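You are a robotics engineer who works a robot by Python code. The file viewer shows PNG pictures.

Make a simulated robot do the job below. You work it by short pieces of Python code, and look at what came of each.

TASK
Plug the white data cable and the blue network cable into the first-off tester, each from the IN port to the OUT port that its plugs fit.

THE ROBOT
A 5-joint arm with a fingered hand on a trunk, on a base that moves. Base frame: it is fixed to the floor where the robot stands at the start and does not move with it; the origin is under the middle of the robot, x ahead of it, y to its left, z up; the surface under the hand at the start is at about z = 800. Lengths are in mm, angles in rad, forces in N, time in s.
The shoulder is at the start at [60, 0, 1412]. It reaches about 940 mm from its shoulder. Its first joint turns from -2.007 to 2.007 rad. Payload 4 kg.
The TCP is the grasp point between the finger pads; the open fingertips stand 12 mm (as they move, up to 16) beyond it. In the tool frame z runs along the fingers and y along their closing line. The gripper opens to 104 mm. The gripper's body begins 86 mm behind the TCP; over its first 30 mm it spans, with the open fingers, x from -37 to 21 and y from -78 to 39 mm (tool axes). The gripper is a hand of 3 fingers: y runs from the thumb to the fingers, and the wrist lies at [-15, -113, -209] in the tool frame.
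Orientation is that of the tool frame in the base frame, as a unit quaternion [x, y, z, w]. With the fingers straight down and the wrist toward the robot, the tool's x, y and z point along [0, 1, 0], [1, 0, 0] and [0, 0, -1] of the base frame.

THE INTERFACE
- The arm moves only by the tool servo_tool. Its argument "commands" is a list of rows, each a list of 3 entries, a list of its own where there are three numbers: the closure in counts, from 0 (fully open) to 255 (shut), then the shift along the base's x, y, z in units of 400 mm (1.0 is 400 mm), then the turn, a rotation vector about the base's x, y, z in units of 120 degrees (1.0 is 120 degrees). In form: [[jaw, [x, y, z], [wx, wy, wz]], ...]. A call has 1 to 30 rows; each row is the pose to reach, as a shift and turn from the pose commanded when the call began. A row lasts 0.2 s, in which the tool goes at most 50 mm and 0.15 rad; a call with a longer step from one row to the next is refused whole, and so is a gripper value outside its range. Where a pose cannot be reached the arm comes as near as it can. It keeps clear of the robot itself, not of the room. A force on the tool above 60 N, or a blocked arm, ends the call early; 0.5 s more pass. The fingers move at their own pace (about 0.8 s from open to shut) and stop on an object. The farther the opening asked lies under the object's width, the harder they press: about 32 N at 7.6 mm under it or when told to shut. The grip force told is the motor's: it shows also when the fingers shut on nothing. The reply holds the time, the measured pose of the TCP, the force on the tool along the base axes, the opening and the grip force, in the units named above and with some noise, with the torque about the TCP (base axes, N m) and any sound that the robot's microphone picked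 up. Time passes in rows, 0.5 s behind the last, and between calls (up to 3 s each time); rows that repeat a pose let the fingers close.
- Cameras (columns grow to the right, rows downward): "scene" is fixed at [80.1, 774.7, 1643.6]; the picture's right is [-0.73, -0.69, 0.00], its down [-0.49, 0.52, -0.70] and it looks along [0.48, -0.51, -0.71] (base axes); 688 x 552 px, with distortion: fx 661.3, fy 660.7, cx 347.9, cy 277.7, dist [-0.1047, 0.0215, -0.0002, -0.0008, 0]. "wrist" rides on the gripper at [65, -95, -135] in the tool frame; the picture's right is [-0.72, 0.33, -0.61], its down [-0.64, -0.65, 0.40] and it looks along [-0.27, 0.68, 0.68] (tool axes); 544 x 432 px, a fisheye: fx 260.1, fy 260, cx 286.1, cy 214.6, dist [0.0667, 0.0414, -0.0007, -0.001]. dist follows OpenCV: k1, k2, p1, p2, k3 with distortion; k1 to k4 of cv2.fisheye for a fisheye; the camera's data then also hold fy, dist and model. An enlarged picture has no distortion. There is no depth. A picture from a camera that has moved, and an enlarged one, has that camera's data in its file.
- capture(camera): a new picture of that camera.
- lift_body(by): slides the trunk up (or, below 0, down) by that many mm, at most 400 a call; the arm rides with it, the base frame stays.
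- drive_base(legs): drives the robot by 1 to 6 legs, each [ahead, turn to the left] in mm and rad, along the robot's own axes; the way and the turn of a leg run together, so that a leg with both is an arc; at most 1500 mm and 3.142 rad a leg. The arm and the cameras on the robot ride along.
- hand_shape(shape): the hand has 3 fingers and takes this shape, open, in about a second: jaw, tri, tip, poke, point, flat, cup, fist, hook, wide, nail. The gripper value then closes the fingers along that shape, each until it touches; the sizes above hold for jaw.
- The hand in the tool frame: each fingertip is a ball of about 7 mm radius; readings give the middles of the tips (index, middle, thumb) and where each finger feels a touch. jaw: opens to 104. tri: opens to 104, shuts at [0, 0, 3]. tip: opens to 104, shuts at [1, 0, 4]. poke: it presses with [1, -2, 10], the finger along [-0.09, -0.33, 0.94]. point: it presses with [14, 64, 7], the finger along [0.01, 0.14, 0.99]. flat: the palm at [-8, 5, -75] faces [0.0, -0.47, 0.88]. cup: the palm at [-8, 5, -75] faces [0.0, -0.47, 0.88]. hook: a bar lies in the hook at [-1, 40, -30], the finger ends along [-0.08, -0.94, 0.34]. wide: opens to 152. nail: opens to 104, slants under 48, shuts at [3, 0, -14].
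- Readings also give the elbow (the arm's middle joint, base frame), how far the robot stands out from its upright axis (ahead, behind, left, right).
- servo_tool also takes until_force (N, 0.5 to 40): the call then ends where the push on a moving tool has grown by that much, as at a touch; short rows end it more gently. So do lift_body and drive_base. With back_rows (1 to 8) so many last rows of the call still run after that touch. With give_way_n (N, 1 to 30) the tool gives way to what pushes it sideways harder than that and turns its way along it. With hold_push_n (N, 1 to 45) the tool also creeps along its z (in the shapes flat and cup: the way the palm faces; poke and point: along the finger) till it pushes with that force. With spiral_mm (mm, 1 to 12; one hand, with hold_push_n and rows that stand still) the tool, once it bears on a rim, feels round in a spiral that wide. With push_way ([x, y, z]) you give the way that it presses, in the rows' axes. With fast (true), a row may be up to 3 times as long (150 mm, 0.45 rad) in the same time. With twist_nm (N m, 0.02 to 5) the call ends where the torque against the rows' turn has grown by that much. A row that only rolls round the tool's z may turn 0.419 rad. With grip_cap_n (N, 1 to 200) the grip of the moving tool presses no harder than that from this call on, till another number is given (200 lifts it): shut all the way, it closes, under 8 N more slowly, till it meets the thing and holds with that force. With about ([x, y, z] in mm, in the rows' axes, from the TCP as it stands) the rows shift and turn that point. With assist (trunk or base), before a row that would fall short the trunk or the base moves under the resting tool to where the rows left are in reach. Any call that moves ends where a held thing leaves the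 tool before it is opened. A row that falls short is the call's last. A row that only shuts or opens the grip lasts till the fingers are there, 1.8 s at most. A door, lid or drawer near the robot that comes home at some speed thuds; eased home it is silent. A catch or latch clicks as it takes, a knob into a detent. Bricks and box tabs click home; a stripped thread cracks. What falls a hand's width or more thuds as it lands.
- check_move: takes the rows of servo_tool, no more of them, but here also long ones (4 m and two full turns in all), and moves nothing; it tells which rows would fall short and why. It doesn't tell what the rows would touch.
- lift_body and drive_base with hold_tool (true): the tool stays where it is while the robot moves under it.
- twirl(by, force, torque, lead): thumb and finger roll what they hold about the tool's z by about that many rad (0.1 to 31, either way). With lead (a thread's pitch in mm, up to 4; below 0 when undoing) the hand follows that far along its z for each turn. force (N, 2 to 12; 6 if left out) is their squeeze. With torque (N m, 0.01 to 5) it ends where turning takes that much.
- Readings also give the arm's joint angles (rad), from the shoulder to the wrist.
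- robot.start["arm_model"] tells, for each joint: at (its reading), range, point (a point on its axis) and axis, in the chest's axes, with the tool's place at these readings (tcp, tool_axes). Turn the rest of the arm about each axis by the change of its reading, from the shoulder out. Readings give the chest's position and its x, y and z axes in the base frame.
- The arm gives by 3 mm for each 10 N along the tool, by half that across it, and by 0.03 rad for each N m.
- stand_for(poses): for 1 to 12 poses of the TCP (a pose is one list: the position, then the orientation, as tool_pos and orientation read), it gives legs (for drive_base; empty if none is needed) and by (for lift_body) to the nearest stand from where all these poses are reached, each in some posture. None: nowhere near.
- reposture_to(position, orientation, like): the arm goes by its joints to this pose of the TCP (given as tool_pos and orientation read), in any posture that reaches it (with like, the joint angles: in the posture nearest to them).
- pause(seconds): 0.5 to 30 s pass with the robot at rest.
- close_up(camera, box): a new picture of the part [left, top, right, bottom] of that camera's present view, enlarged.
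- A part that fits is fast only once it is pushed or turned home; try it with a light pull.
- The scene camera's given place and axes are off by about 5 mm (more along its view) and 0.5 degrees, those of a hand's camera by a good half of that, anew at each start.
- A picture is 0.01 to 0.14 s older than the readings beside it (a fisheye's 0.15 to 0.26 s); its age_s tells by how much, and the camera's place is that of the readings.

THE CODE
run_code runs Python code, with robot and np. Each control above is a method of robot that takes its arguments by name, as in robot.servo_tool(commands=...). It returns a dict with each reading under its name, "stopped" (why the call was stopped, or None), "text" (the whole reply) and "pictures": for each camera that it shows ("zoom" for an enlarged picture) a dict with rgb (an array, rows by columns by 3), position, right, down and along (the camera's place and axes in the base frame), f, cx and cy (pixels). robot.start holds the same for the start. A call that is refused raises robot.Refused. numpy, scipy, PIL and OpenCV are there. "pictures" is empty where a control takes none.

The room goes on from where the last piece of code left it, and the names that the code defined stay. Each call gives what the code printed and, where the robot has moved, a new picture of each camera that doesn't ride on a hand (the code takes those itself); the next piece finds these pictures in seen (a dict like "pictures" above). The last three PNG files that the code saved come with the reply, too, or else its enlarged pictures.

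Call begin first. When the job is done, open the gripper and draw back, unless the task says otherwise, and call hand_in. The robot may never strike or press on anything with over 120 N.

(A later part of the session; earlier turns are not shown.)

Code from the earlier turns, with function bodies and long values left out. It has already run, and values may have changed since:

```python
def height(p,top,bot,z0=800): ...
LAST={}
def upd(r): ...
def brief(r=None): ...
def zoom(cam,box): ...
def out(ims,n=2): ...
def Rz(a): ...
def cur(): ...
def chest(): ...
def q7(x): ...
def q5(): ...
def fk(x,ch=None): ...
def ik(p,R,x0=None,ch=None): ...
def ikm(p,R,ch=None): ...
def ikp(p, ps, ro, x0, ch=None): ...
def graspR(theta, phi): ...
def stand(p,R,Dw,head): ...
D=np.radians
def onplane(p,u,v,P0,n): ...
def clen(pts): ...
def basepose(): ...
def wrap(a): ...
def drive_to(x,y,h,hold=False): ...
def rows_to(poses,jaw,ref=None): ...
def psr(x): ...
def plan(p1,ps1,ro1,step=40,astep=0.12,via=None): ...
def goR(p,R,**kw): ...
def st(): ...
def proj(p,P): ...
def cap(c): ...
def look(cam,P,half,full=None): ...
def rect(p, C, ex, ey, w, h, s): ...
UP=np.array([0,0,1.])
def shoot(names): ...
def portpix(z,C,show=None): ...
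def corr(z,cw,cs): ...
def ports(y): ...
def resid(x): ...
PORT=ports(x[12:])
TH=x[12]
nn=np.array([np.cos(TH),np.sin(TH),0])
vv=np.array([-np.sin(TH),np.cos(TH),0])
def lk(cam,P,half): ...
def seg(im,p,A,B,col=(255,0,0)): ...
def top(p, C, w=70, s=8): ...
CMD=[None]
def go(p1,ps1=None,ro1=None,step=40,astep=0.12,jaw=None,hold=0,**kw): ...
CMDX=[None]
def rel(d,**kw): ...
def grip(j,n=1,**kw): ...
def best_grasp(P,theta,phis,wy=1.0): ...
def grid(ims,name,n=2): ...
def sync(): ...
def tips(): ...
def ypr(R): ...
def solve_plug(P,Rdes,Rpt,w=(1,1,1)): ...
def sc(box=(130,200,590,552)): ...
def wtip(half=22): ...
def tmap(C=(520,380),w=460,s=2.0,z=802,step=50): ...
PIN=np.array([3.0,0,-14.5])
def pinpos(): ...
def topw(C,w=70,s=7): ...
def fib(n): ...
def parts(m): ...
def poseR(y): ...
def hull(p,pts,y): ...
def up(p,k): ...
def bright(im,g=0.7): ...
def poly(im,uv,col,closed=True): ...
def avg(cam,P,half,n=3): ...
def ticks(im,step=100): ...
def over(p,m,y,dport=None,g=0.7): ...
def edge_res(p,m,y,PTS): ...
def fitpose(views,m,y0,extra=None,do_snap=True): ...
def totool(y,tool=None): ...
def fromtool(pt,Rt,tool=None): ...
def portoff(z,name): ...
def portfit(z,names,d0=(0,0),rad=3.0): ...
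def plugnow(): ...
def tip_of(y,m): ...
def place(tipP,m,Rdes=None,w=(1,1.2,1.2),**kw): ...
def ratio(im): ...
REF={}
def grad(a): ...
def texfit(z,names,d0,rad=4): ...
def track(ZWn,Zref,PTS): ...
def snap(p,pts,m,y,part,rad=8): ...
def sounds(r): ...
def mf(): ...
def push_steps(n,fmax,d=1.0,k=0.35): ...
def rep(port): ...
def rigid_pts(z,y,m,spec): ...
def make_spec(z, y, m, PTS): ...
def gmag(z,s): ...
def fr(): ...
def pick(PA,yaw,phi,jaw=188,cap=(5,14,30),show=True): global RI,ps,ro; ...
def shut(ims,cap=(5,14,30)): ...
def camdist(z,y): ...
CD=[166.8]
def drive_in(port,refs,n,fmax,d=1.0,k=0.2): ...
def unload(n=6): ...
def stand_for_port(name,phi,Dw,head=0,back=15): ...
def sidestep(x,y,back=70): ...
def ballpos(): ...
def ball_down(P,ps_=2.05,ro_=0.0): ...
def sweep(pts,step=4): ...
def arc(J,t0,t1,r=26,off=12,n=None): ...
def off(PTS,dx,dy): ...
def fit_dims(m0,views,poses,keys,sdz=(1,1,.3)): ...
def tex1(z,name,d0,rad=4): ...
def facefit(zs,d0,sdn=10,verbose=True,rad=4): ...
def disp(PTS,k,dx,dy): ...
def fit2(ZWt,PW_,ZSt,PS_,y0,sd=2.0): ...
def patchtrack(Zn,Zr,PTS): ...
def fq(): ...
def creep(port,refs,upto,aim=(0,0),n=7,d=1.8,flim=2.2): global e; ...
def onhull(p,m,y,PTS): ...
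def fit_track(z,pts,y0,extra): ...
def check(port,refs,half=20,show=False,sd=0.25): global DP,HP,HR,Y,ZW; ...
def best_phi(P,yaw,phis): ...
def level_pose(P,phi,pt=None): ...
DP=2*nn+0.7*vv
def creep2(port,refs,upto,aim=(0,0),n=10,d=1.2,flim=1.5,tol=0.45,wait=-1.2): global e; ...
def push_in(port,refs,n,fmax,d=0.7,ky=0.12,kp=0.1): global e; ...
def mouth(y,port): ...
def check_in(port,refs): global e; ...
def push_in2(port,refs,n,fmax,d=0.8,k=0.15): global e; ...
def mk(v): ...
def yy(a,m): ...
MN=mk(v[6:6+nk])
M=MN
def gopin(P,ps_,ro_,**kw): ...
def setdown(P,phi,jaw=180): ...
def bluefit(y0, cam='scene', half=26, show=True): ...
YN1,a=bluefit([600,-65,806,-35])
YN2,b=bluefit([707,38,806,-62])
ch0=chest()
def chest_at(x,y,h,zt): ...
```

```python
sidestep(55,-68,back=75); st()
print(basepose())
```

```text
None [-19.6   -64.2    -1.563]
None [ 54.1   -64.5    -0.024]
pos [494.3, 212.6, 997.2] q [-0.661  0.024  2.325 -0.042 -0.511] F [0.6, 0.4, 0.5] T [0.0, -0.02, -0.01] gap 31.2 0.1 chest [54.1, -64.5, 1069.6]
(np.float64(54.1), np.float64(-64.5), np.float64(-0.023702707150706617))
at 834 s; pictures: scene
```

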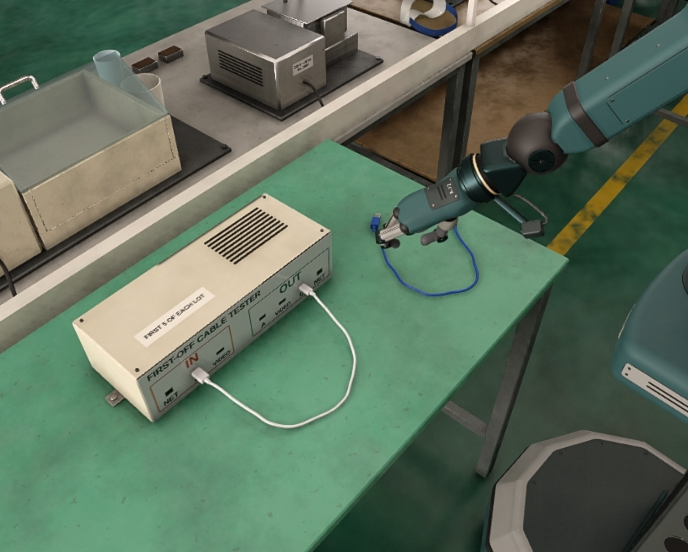

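```python
PA=YN2[:3]-1.0*poseR(YN2)[:,0]; PA[2]=807
c_,ph,x_=best_phi(PA,YN2[3],range(6,32,1)); print(c_,ph,x_.round(2))
R=graspR(D(YN2[3]),D(ph)); xi,e_,er=ikm(PA-R@PIN,R); ps,ro=psr(xi); RI=fk(xi)[1]
grip(180,1)
go([620,70,930],ps,ro,step=30)
go(PA+[0,0,45]-RI@PIN,ps,ro,step=20)
sync(); go(PA+[0,0,20]-RI@PIN,ps,ro,step=10,hold=2); st(); print(pinpos().round(1))
zw=up(wtip(28),1.5)
out([over(zw,MN,YN2,None)],1)
```

```text
0.07239323382370687 17 [-0.19  0.78  1.84 -0.17 -0.47]
pos [703.5, 29.7, 815.3] q [-0.188  0.726  1.843 -0.129 -0.469] F [0.33, 0.14, -0.11] T [0.02, 0.03, 0.01] gap 31.2 0.1 chest [52.6, -64.1, 1068.3]
[699.9  35.8 828.3]
at 839 s; pictures: scene, p130.png
```

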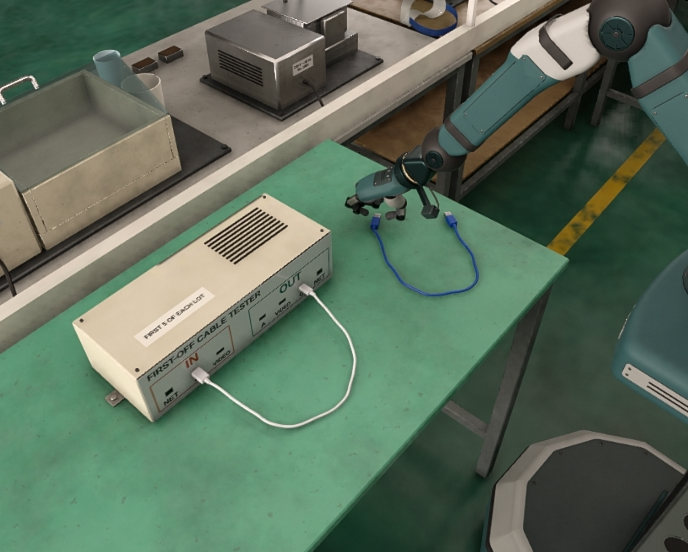

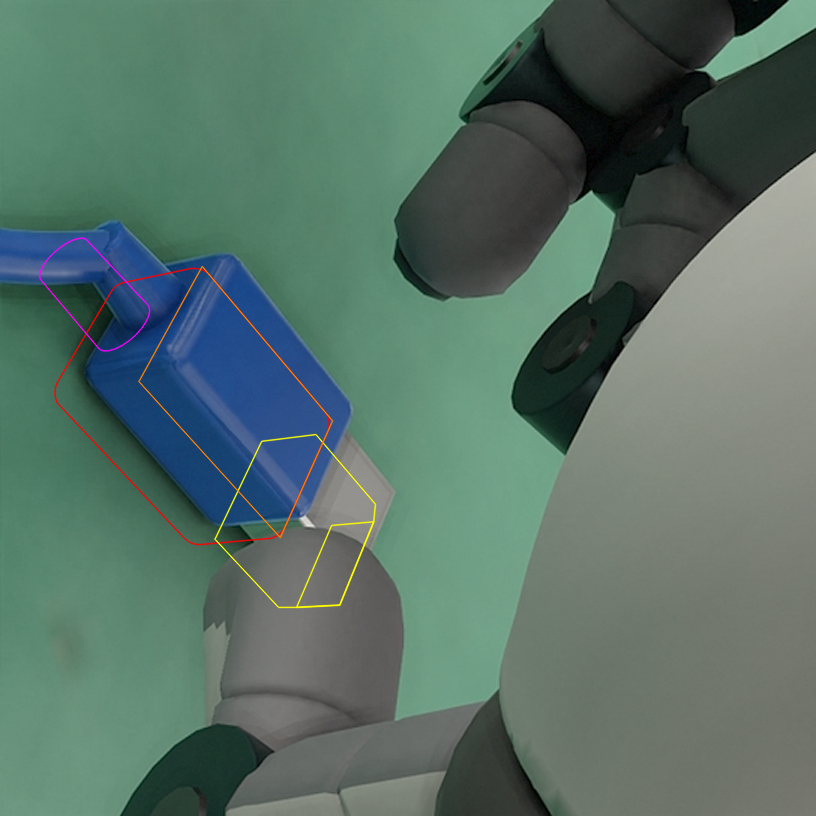

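```python
sync(); rel(np.r_[(PA-pinpos())[:2]*0.7,-8],step=4)
r=rel([0,0,-18],step=1,until_force=2.5); print(pinpos().round(1)); tips()
ims=[wtip(25)]
r=grip(255,3,grip_cap_n=5,hold_push_n=3,push_way=[0,0,-1]); st(); tips(); ims.append(wtip(25))
CMD[0]=None; CMDX[0]=None
def pivot(phis,P=None,dP=(0,0)):
    P=pinpos().copy() if P is None else P
    for ph in phis:
        P[:2]+=dP
        x_,R_,yw,er=level_pose(P,ph); a,b=psr(x_)
        r=go(P-R_@PIN,a,b,step=4,astep=0.04,hold=2); F=np.array(LAST.get('mean force',LAST['contact_force'])); print(ph,round(yw,1),pinpos().round(1),F,LAST['finger_force'],LAST.get('touch'))
        P[2]+=np.clip((F[2]-2.0)*0.2,-0.6,1.5)
    return P
P=pivot([22,27,32,37,41,44]); ims.append(wtip(25))
out([bright(i['rgb'],0.8) for i in ims],3)
```

```text
STOP stopped in row 17: the force on the tool changed by as much as was asked; the commanded pose now lies on the row's line, as far along as the tool got
[704.   39.9 808. ]
tips [2.1, 23.3, -13.8] [1.8, -23.8, -15.3] touch [[5.5, 18.7, -5.7], None, None]
pos [707.1, 33.5, 795.2] q [-0.194  0.777  1.824 -0.162 -0.466] F [-0.29, -0.98, 3.59] T [0.05, 0.02, 0.02] gap 10.2 4.6 chest [52.3, -64.3, 1068.3]
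tips [3.4, 11.6, -13.4] [2.6, -15.1, -14.4] touch [[1.9, 5.8, -10.4], None, [3.5, -9.4, -13.6]]
22 -53.5 [703.2  38.5 808.9] [0.26 0.27 1.06] 2.7 [[4.9, 6.4, -11.7], None, [3.0, -8.5, -15.0]]
27 -48.5 [702.4  39.9 807.9] [-0.24 -0.15  2.98] 5.0 [[2.6, 5.4, -10.3], None, [3.4, -9.6, -12.8]]
32 -44.2 [704.2  38.5 809.1] [-0.03  0.56  3.36] 4.7 [[2.0, 6.4, -11.2], None, [3.4, -9.1, -12.3]]
37 -40.4 [703.8  38.8 809.5] [-0.58  0.3   3.21] 4.8 [[1.6, 5.4, -12.2], None, [3.3, -8.6, -11.8]]
41 -37.8 [702.8  38.  808.5] [-0.66  0.6   2.93] 5.2 [[2.2, 5.8, -11.8], None, [3.2, -9.9, -11.9]]
44 -36.0 [702.6  37.5 808.4] [-0.04  0.4   1.73] 4.7 [[1.6, 6.0, -12.5], None, [1.0, -9.4, -13.3]]
at 854 s; pictures: scene, p131.png
```

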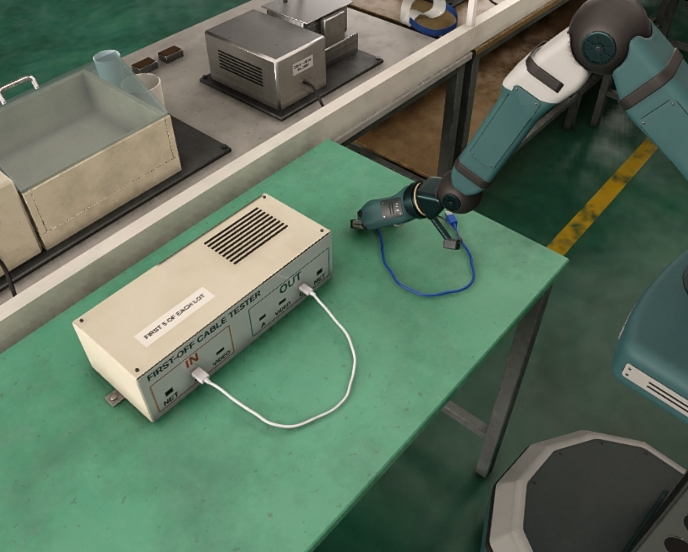

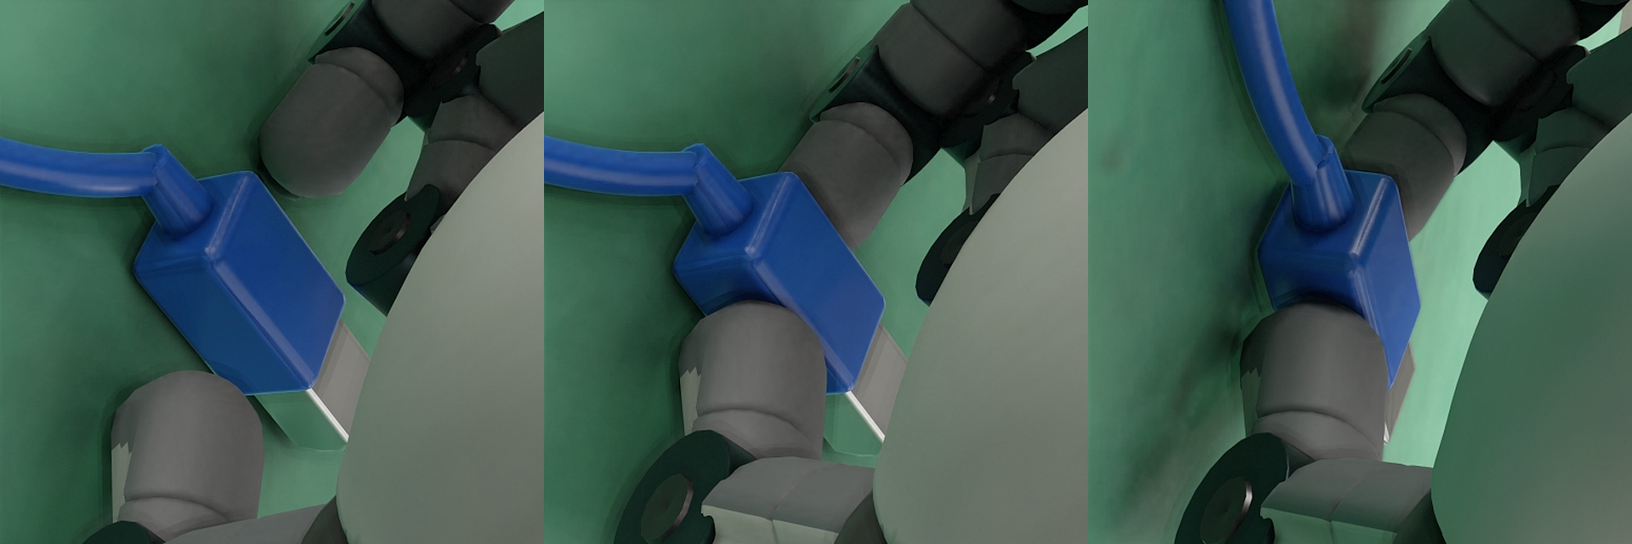

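```python
r=grip(200,2); ims=[wtip(25)]; tips(); print(pinpos().round(1),LAST['mean force'])
zw=up(avg('wrist',pinpos(),24,2),2)
y,im=bluefit([703,38,806,-36],'wrist',24)
out([ticks(bright(zw['rgb'],0.8))],1)
```

```text
tips [2.6, 18.3, -13.2] [1.7, -20.2, -14.9] touch None
[702.6  37.5 808.2] [0.13, -0.21, 0.66]
blue plug [709.3  37.6 806.4 -36.8   0.    0. ]
at 856 s; pictures: scene, p132.png
```

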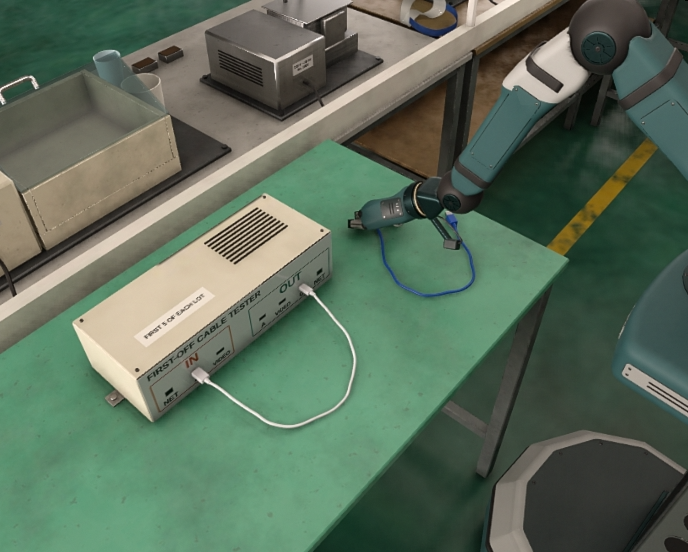

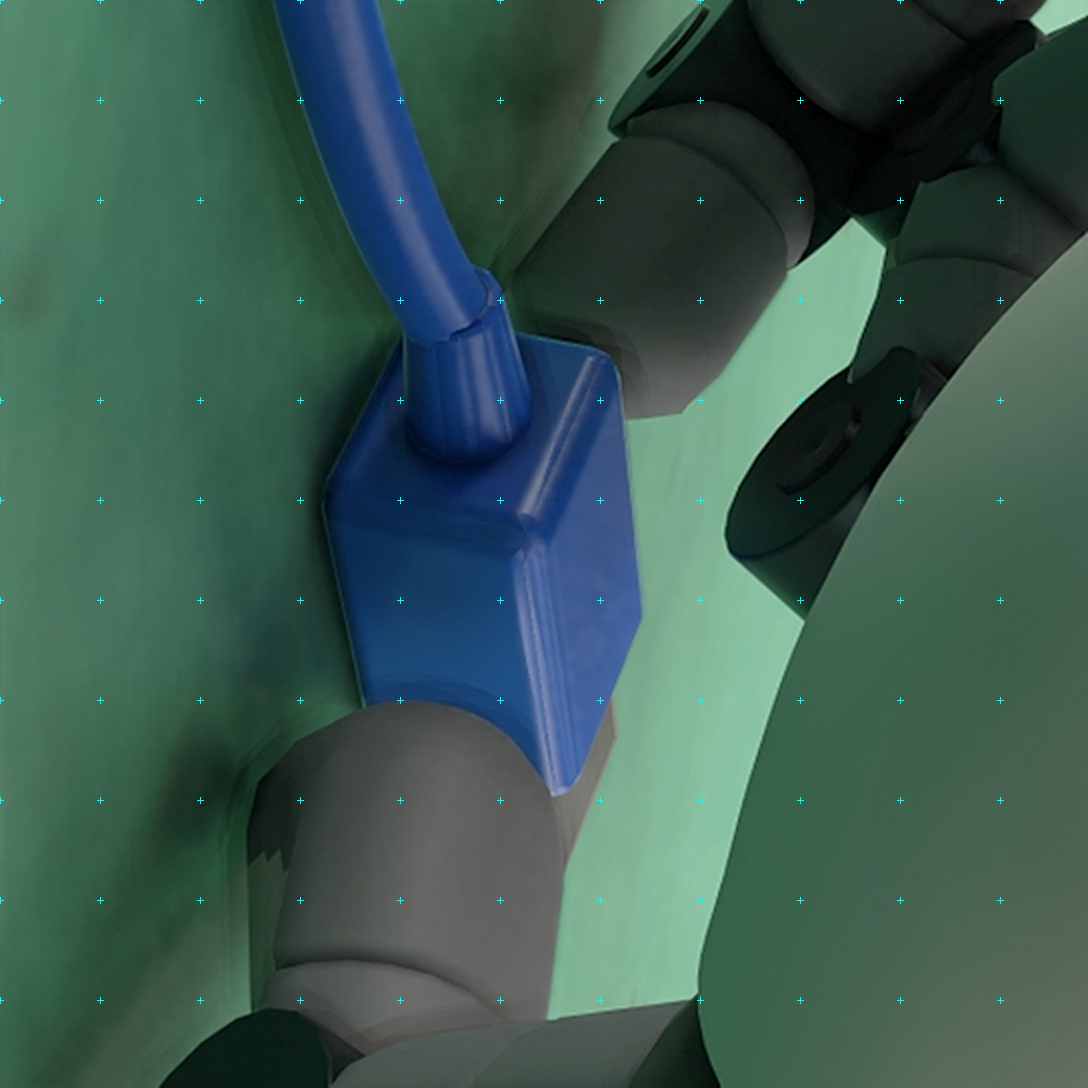

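```python
CMD[0]=None; CMDX[0]=None
a=np.array([np.cos(D(-36)),np.sin(D(-36)),0])
rel(2.0*a+[0,0,0.5],step=1.5,hold=1); print(pinpos().round(1))
ims=shut([],(5,14,28))
r=rel([0,0,14],step=4,hold=3); st(); tips()
ZW=up(avg('wrist',pinpos()+2*nn,22,3),2)
out([ticks(bright(ZW['rgb'],0.8))],1)
```

```text
[703.4  37.2 809.8]
pos [714.7, 30.5, 800.2] q [-0.218  0.803  1.965 -0.585 -1.014] F [-1.55, -0.09, 3.7] T [0.04, 0.01, -0.01] gap 10.4 5.5 chest [52.2, -64.2, 1068.3]
tips [3.0, 12.4, -12.4] [1.8, -14.2, -14.3] touch [[1.5, 5.8, -10.0], None, [0.8, -9.2, -12.8]]
pos [714.8, 30.8, 800.8] q [-0.218  0.803  1.963 -0.585 -1.014] F [-0.69, 0.83, 4.17] T [0.01, -0.03, -0.01] gap 8.3 28.2 chest [52.1, -64.1, 1068.3]
tips [4.4, 10.3, -13.3] [2.4, -14.1, -14.7] touch [[0.5, 6.0, -7.5], None, [0.4, -9.5, -9.5]]
pos [713.5, 30.2, 812.7] q [-0.22   0.768  1.977 -0.562 -1.014] F [0.14, -0.34, -0.11] T [0.02, -0.01, 0.0] gap 7.6 28.2 chest [52.6, -64.1, 1068.3]
tips [3.2, 10.4, -12.6] [2.4, -14.1, -14.7] touch [[-0.7, 4.8, -7.5], None, [0.2, -9.5, -7.6]]
at 861 s; pictures: scene, p133.png
```

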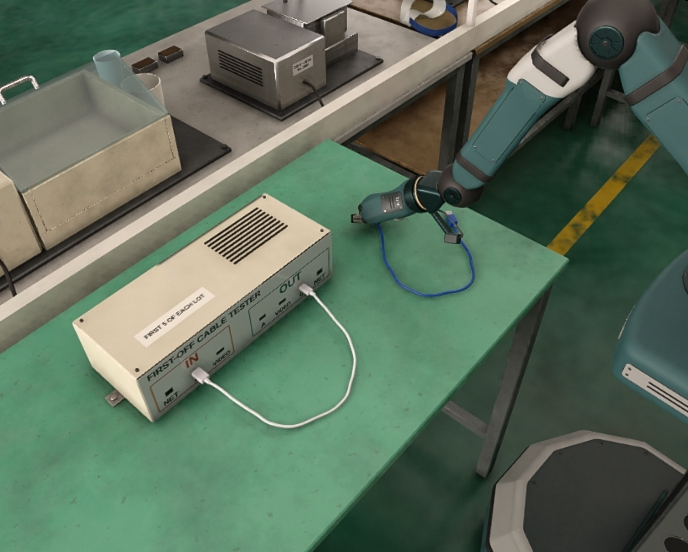

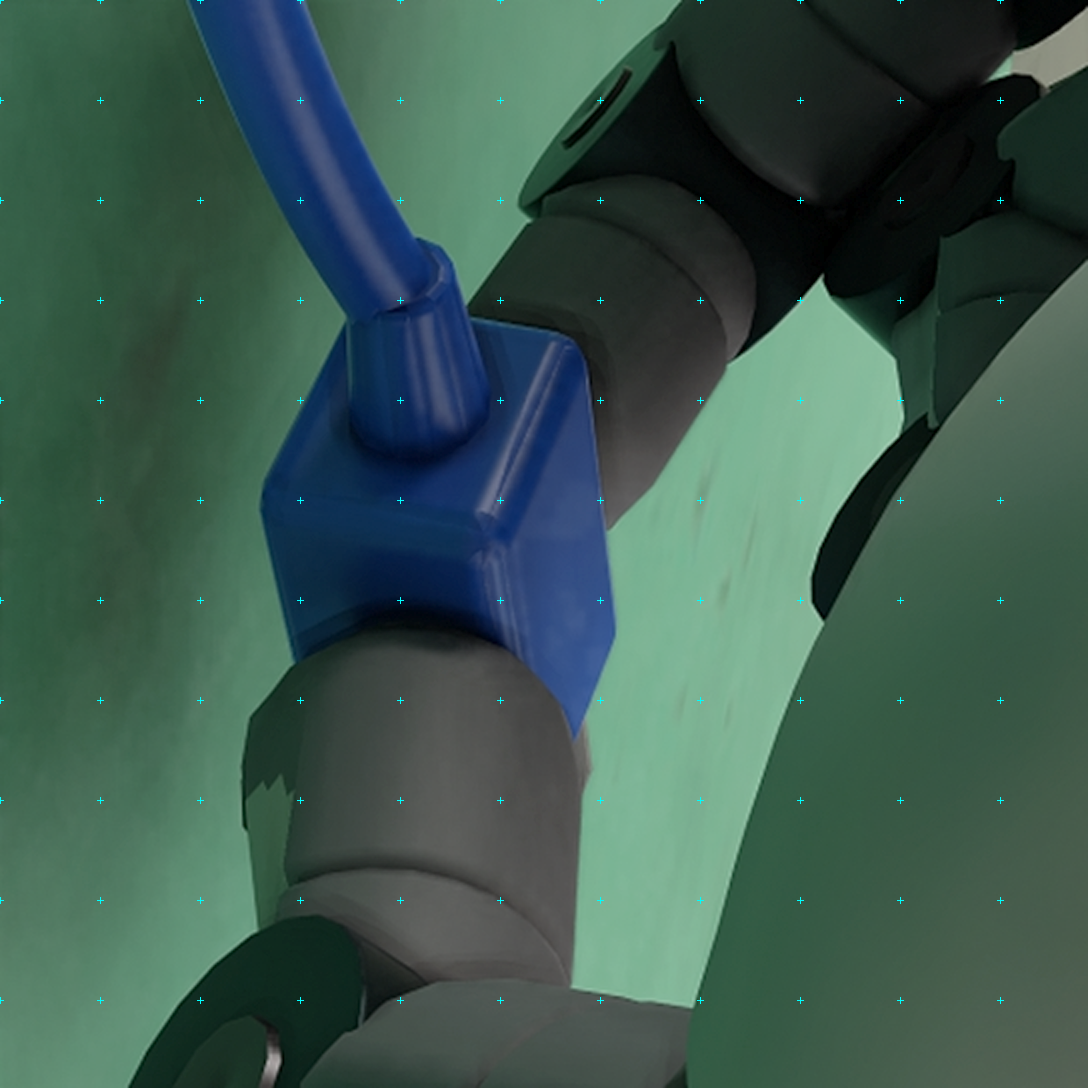

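```python
PT0={'body':[(338,335),(310,395),(280,455),(263,495),(268,545),(280,600),(291,648),(485,320),(525,326),(562,335),(580,352),(592,420),(603,520),(612,600),(615,635),(600,675),(583,718)],
'sleeve':[(347,340),(350,390),(452,268),(468,320),(485,385),(465,443),(420,460),(375,445)],'shell':[(586,738),(590,765)]}
HP=np.array([2,-1.5,-10.]); HR=graspR(0,D(44)).T
y0=plugnow(); print(y0.round(1))
Y=fitpose([(ZW,PT0)],M,y0); print('camdist',camdist(ZW,Y))
HP,HR=totool(Y); print(HP.round(2),ypr(HR@graspR(0,D(44))))
p,R=cur(); T=np.array(LAST['fingertips']); print('tips in plug frame',(poseR(Y).T@((R@T.T).T+p-Y[:3]).T).T.round(1))
out([over(ZW,M,Y,None)],1)
ZW0=ZW; CD[0]=camdist(ZW,Y)
```

```text
[705.8  33.9 818.5 -36.1   0.   -0.1]
pose [703.39  36.24 820.19 -37.23  -0.12  -1.48] sd [0.63 0.06 0.21 0.56 0.27 0.57] rms 0.093
camdist 162.7199631371646
[  3.23  -1.09 -13.54] [-0.1 -0.1  1.8]
tips in plug frame [[  0.4  11.5  -0.4]
 [-22.4  -2.7  40.3]
 [  0.1 -13.    1.1]]
at 861 s; pictures: p134.png
```

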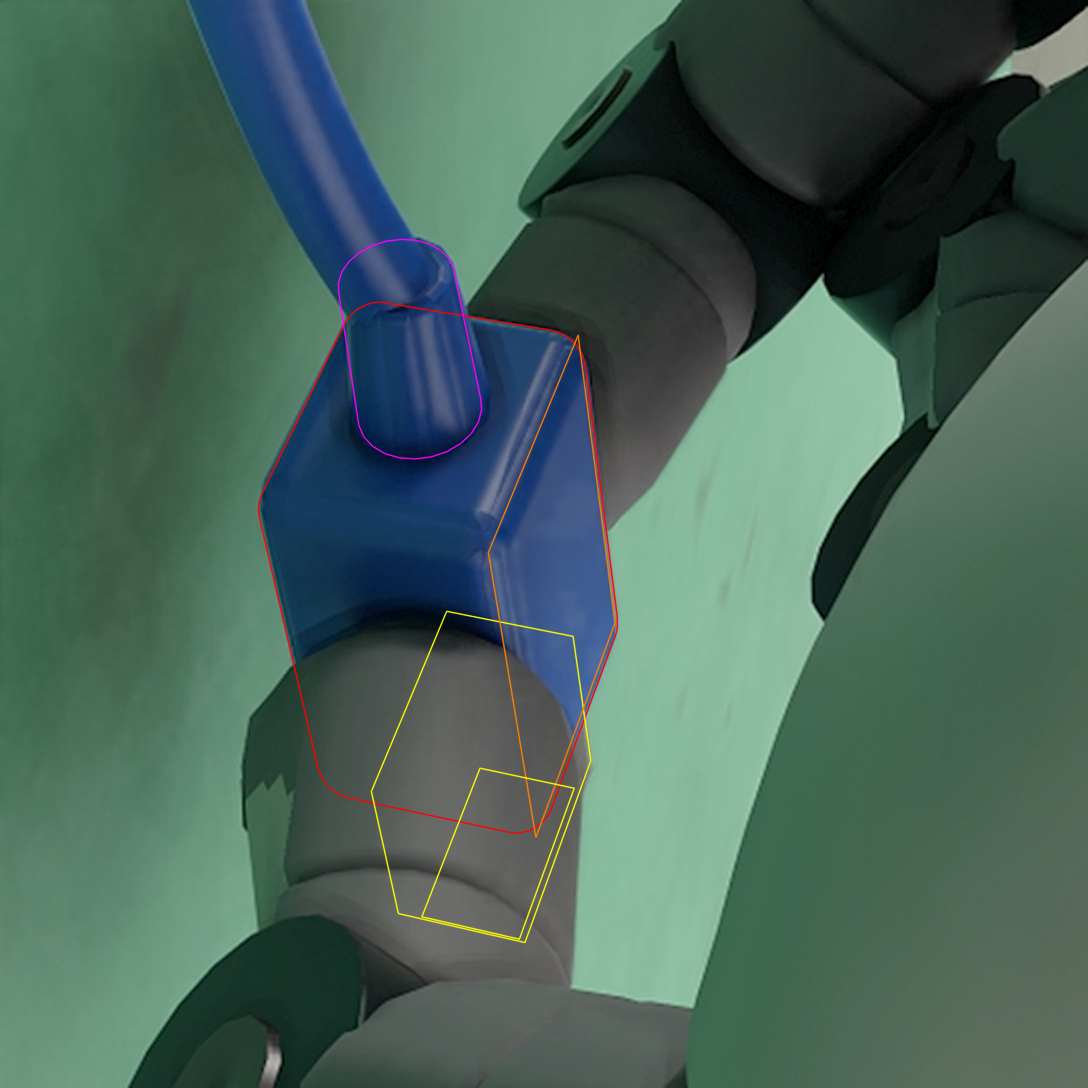

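```python
M['v0']=3.3; M['v1']=2.55
PT0['sleeve']=[(347,340),(350,390),(452,268),(468,320),(485,385)]
a_,b_=psr(q5())
gopin([670,60,860],a_,b_,step=10)
gopin([595,140,880],a_,b_,step=12)
gopin([580,260,890],a_,b_,step=12,hold=1)
ims=[tmap((560,240),560,1.05)]
gopin([575,380,890],a_,b_,step=10,hold=1)
ims.append(tmap((560,240),560,1.05))
out(ims,2)
```

```text
pin [671.  59. 858.] plug ypr [-33.4  -3.9  -0.5] F [-0.2, 0.3, 0.0] 28.1
tips [3.2, 10.4, -12.6] [2.4, -14.1, -14.7] touch [[-0.5, 6.2, -8.4], None, [-0.4, -8.8, -8.4]]
pin [593. 140. 878.] plug ypr [-22.8  -3.9  -0.1] F [-0.2, -0.1, -0.1] 28.1
tips [3.2, 10.4, -12.6] [2.4, -14.1, -14.7] touch [[0.5, 6.2, -8.3], None, [-0.5, -9.2, -9.4]]
pin [579. 257. 889.] plug ypr [-11.1  -3.9  -0.2] F [-0.9, 0.7, -0.4] 28.5
tips [3.2, 10.4, -12.6] [2.4, -14.1, -14.7] touch [[0.1, 5.7, -8.3], None, [-0.5, -9.9, -8.5]]
pin [575. 378. 886.] plug ypr [-2.2 -4.1 -0.3] F [-0.2, -0.4, -0.2] 28.2
tips [4.0, 11.3, -12.3] [2.4, -14.1, -14.7] touch [[0.2, 6.3, -8.1], None, [-0.7, -8.9, -8.8]]
at 872 s; pictures: scene, p135.png
```

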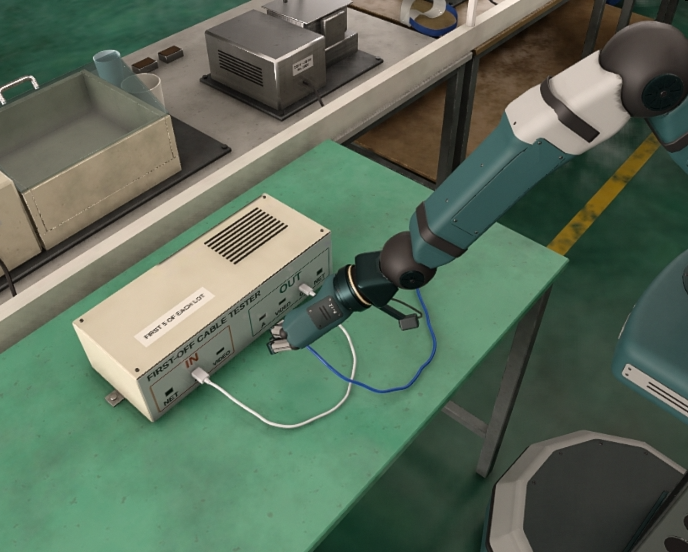

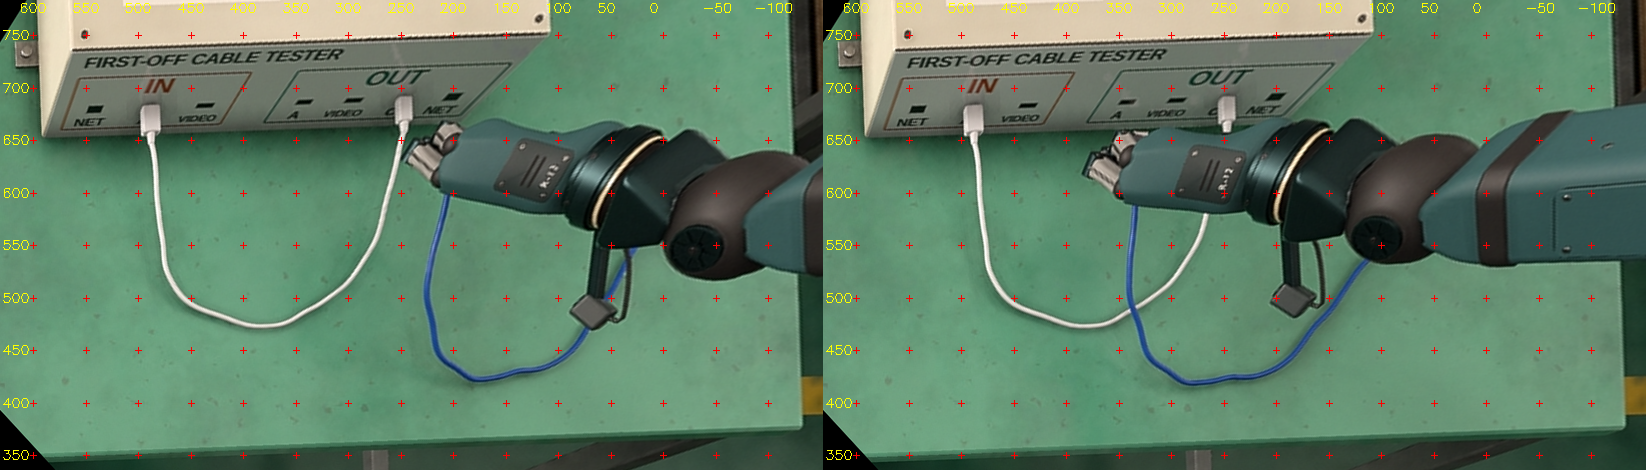

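```python
gopin([578,470,888],a_,b_,step=10)
gopin([582,552,880],a_,b_,step=10,hold=1)
ims=[tmap((560,300),560,1.6)]
RN=['INNET','INA','INV']
sync(); r=place(PORT['INNET']+DP-32*nn+3*UP,M,step=6,astep=0.05,hold=2); st()
ZW=up(avg('wrist',pinpos()+2*nn,45,1),2)
out(ims,1)
out([over(ZW,M,plugnow(),DP)],1)
```

```text
pin [578. 469. 886.] plug ypr [ 2.8 -4.  -0.1] F [0.3, 0.2, 0.6] 28.2
tips [4.7, 11.4, -13.3] [4.3, -14.0, -14.2] touch [[1.1, 5.9, -9.6], None, [0.3, -8.3, -8.2]]
pin [581. 550. 879.] plug ypr [ 6.4 -4.1 -0. ] F [-0.3, 0.0, 0.8] 28.4
tips [4.7, 11.4, -13.3] [4.3, -14.0, -14.2] touch [[1.3, 6.7, -9.0], None, [2.2, -9.3, -9.5]]
plug ypr [3.  0.6 0.7] q [-0.94  1.09  1.17 -0.09 -0.97]
pos [609.0, 553.1, 835.1] q [-0.944  1.098  1.155 -0.087 -0.974] F [-0.04, 0.13, -0.57] T [0.01, -0.06, 0.03] gap 7.5 28.0 chest [52.5, -64.0, 1068.3]
at 881 s; pictures: scene, p136.png, p137.png
```

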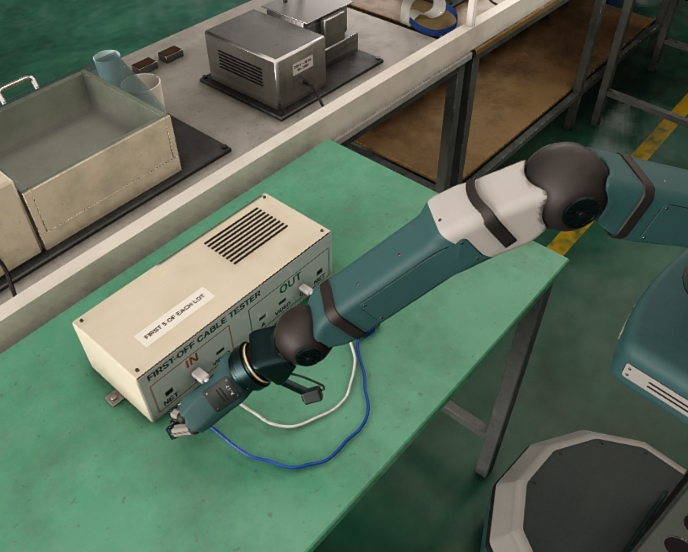

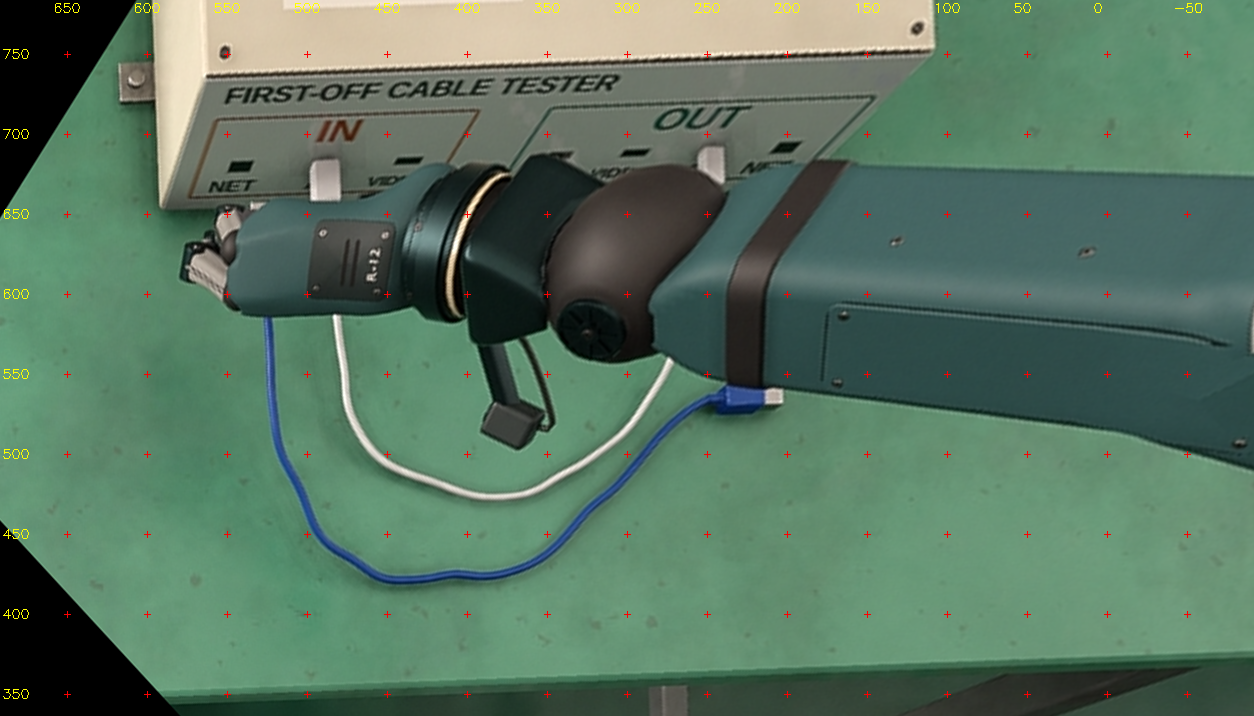

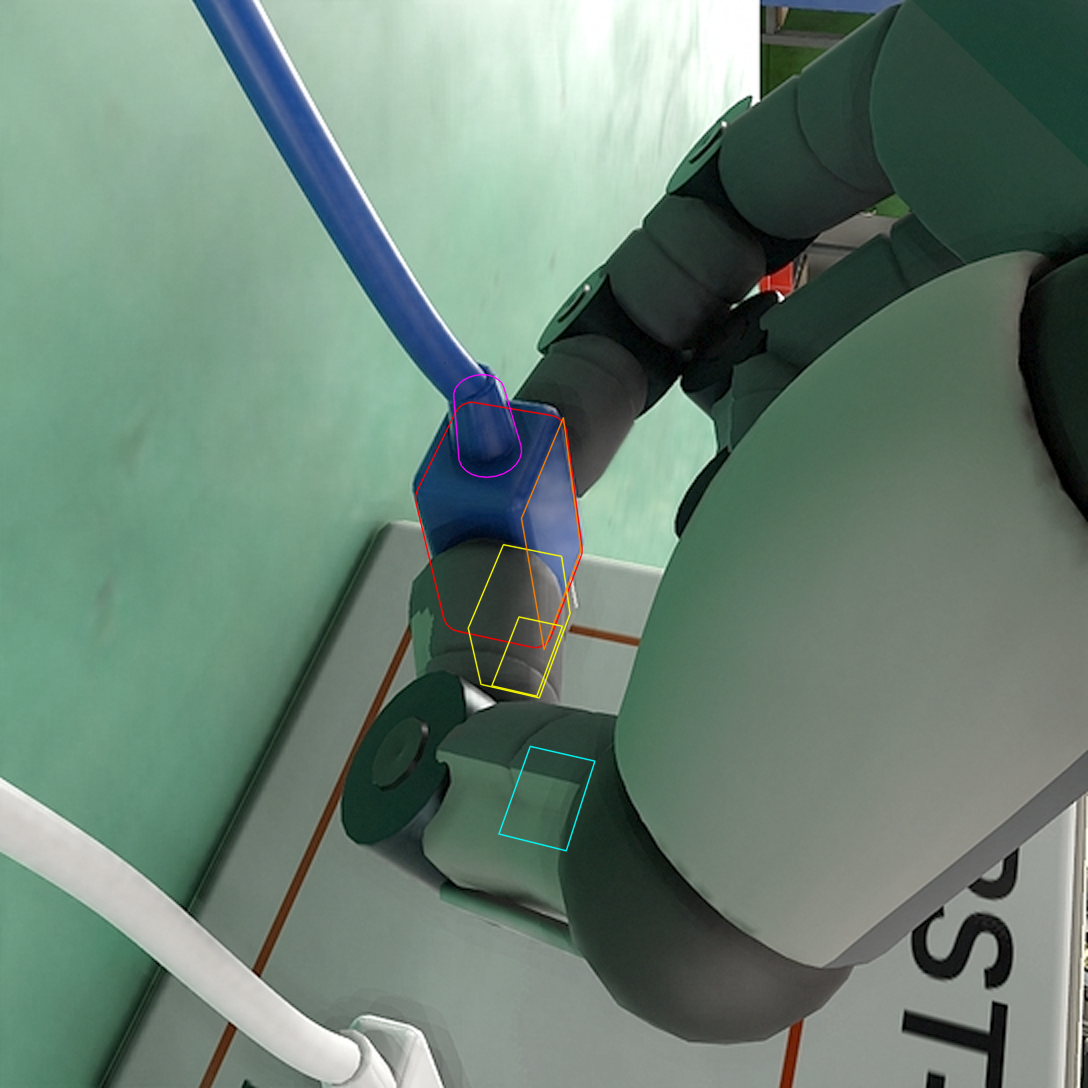

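```python
print({k:(type(v),getattr(v,'shape',None)) for k,v in REF.items()}, {k:v.round(1) for k,v in PORT.items()})
r=rel(16*nn,step=4,hold=2,until_force=2); st(); tips()
f=cap('wrist')
zs=avg('scene',PORT['INNET']-15*nn-20*vv,55,1)
out([bright(up(f,1.5)['rgb'],0.8),up(zs,1.2)['rgb']],2)
```

```text
{'INNET': (<class 'numpy.ndarray'>, (276, 300)), 'INA': (<class 'numpy.ndarray'>, (276, 300)), 'OC': (<class 'numpy.ndarray'>, (276, 300)), 'ONET': (<class 'numpy.ndarray'>, (276, 300)), 'OV': (<class 'numpy.ndarray'>, (276, 300)), 'OA': (<class 'numpy.ndarray'>, (276, 300)), 'INV': (<class 'numpy.ndarray'>, (276, 300))} {'INNET': array([651.9, 552.1, 840.4]), 'INA': array([653.6, 502.1, 840.4]), 'INV': array([655.3, 452.1, 840.4]), 'OA': array([658.4, 362.1, 840.4]), 'OV': array([659.9, 317.2, 840.4]), 'OC': array([661.5, 272.2, 840.4]), 'ONET': array([663. , 227.2, 840.4])}
pos [626.5, 554.5, 836.4] q [-0.93   1.131  1.086 -0.049 -0.979] F [-0.08, -0.12, -0.48] T [-0.02, 0.0, 0.03] gap 7.5 28.4 chest [52.6, -63.9, 1068.3]
tips [4.7, 11.4, -13.3] [3.2, -13.6, -14.2] touch [[0.3, 6.0, -8.7], None, [1.5, -9.3, -9.2]]
at 883 s; pictures: scene, p138.png
```

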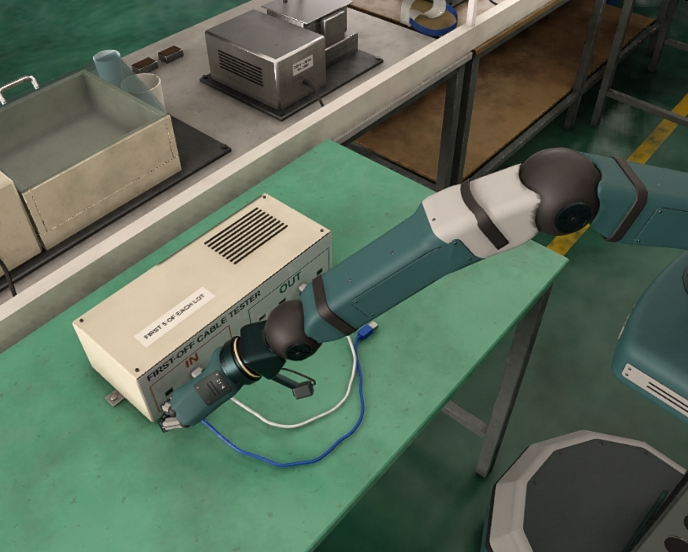

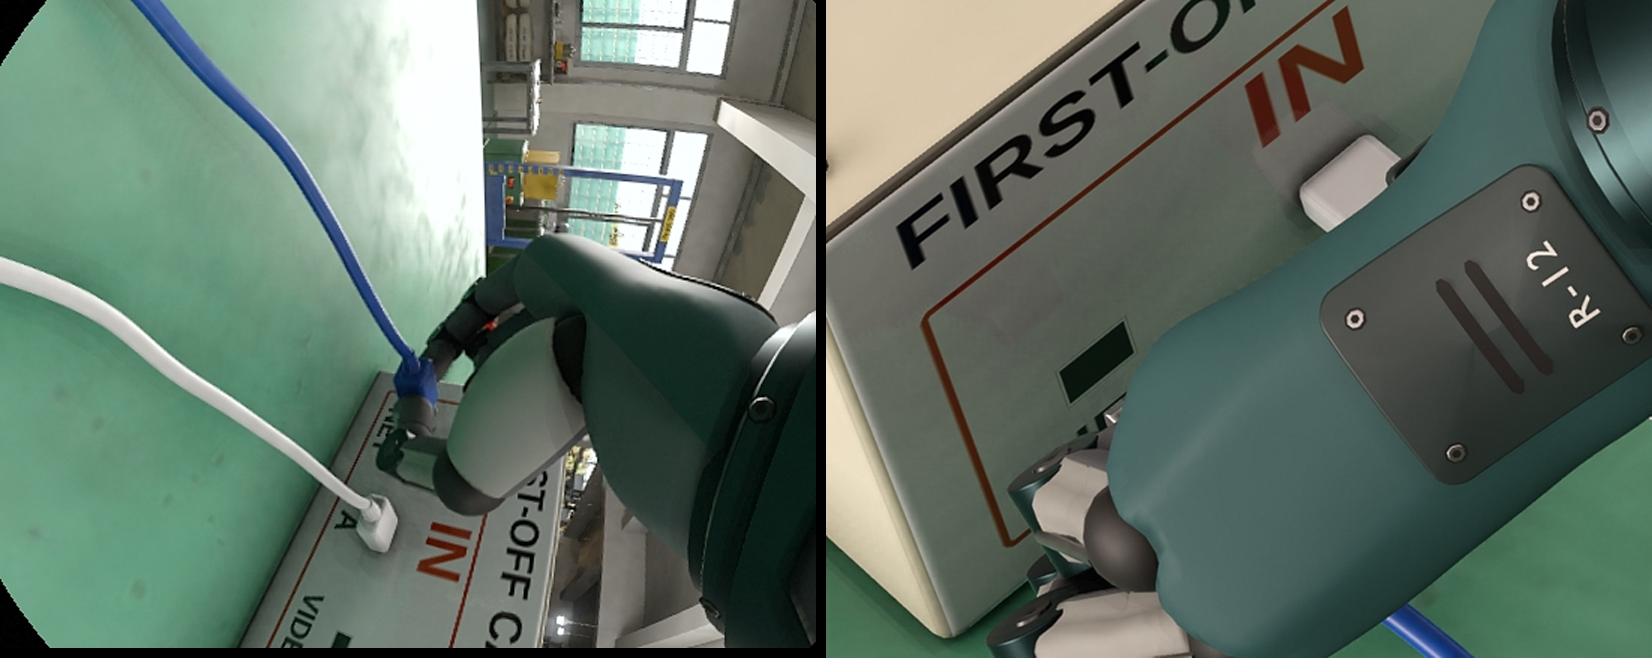

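```python
DP=2*nn
e=check('INNET',RN,half=22,show=True); e=check('INNET',RN,half=22,show=True); print(HP.round(2),ypr(HR@graspR(0,D(44))))
zs=up(avg('scene',PORT['INNET']-8*nn,18,3),1.3)
zz=up(lk('wrist',PORT['INNET']-7*UP-12*vv,45),1.5)
out([over(ZW,M,Y,DP),over(zz,M,Y,DP),over(zs,M,Y-np.r_[DP,0,0,0],0*DP,1.0),zs['rgb']],2)
```

```text
 face dn 0.16 dv 1.31 dz 0.08 [('INNET', 2795), ('INA', 1890), ('INV', 3657)] [-0.03  0.19  0.05  0.   -0.02 -0.19]
t 883 rms 0.09 dn 0.2 tip: depth -13.23 left 0.95 up 3.65 | at mouth left 1.06 up 4.24 | yaw err 0.5 pitch -2.6 roll -1.2
 face dn 0.11 dv 1.30 dz 0.09 [('INNET', 2792), ('INA', 1887), ('INV', 3641)] [-0.02  0.18  0.05  0.   -0.02 -0.19]
t 883 rms 0.09 dn 0.1 tip: depth -13.18 left 0.95 up 3.65 | at mouth left 1.05 up 4.24 | yaw err 0.4 pitch -2.6 roll -1.3
[  4.45  -0.71 -13.41] [-1.4 -3.2  2.9]
at 883 s; pictures: p139.png
```

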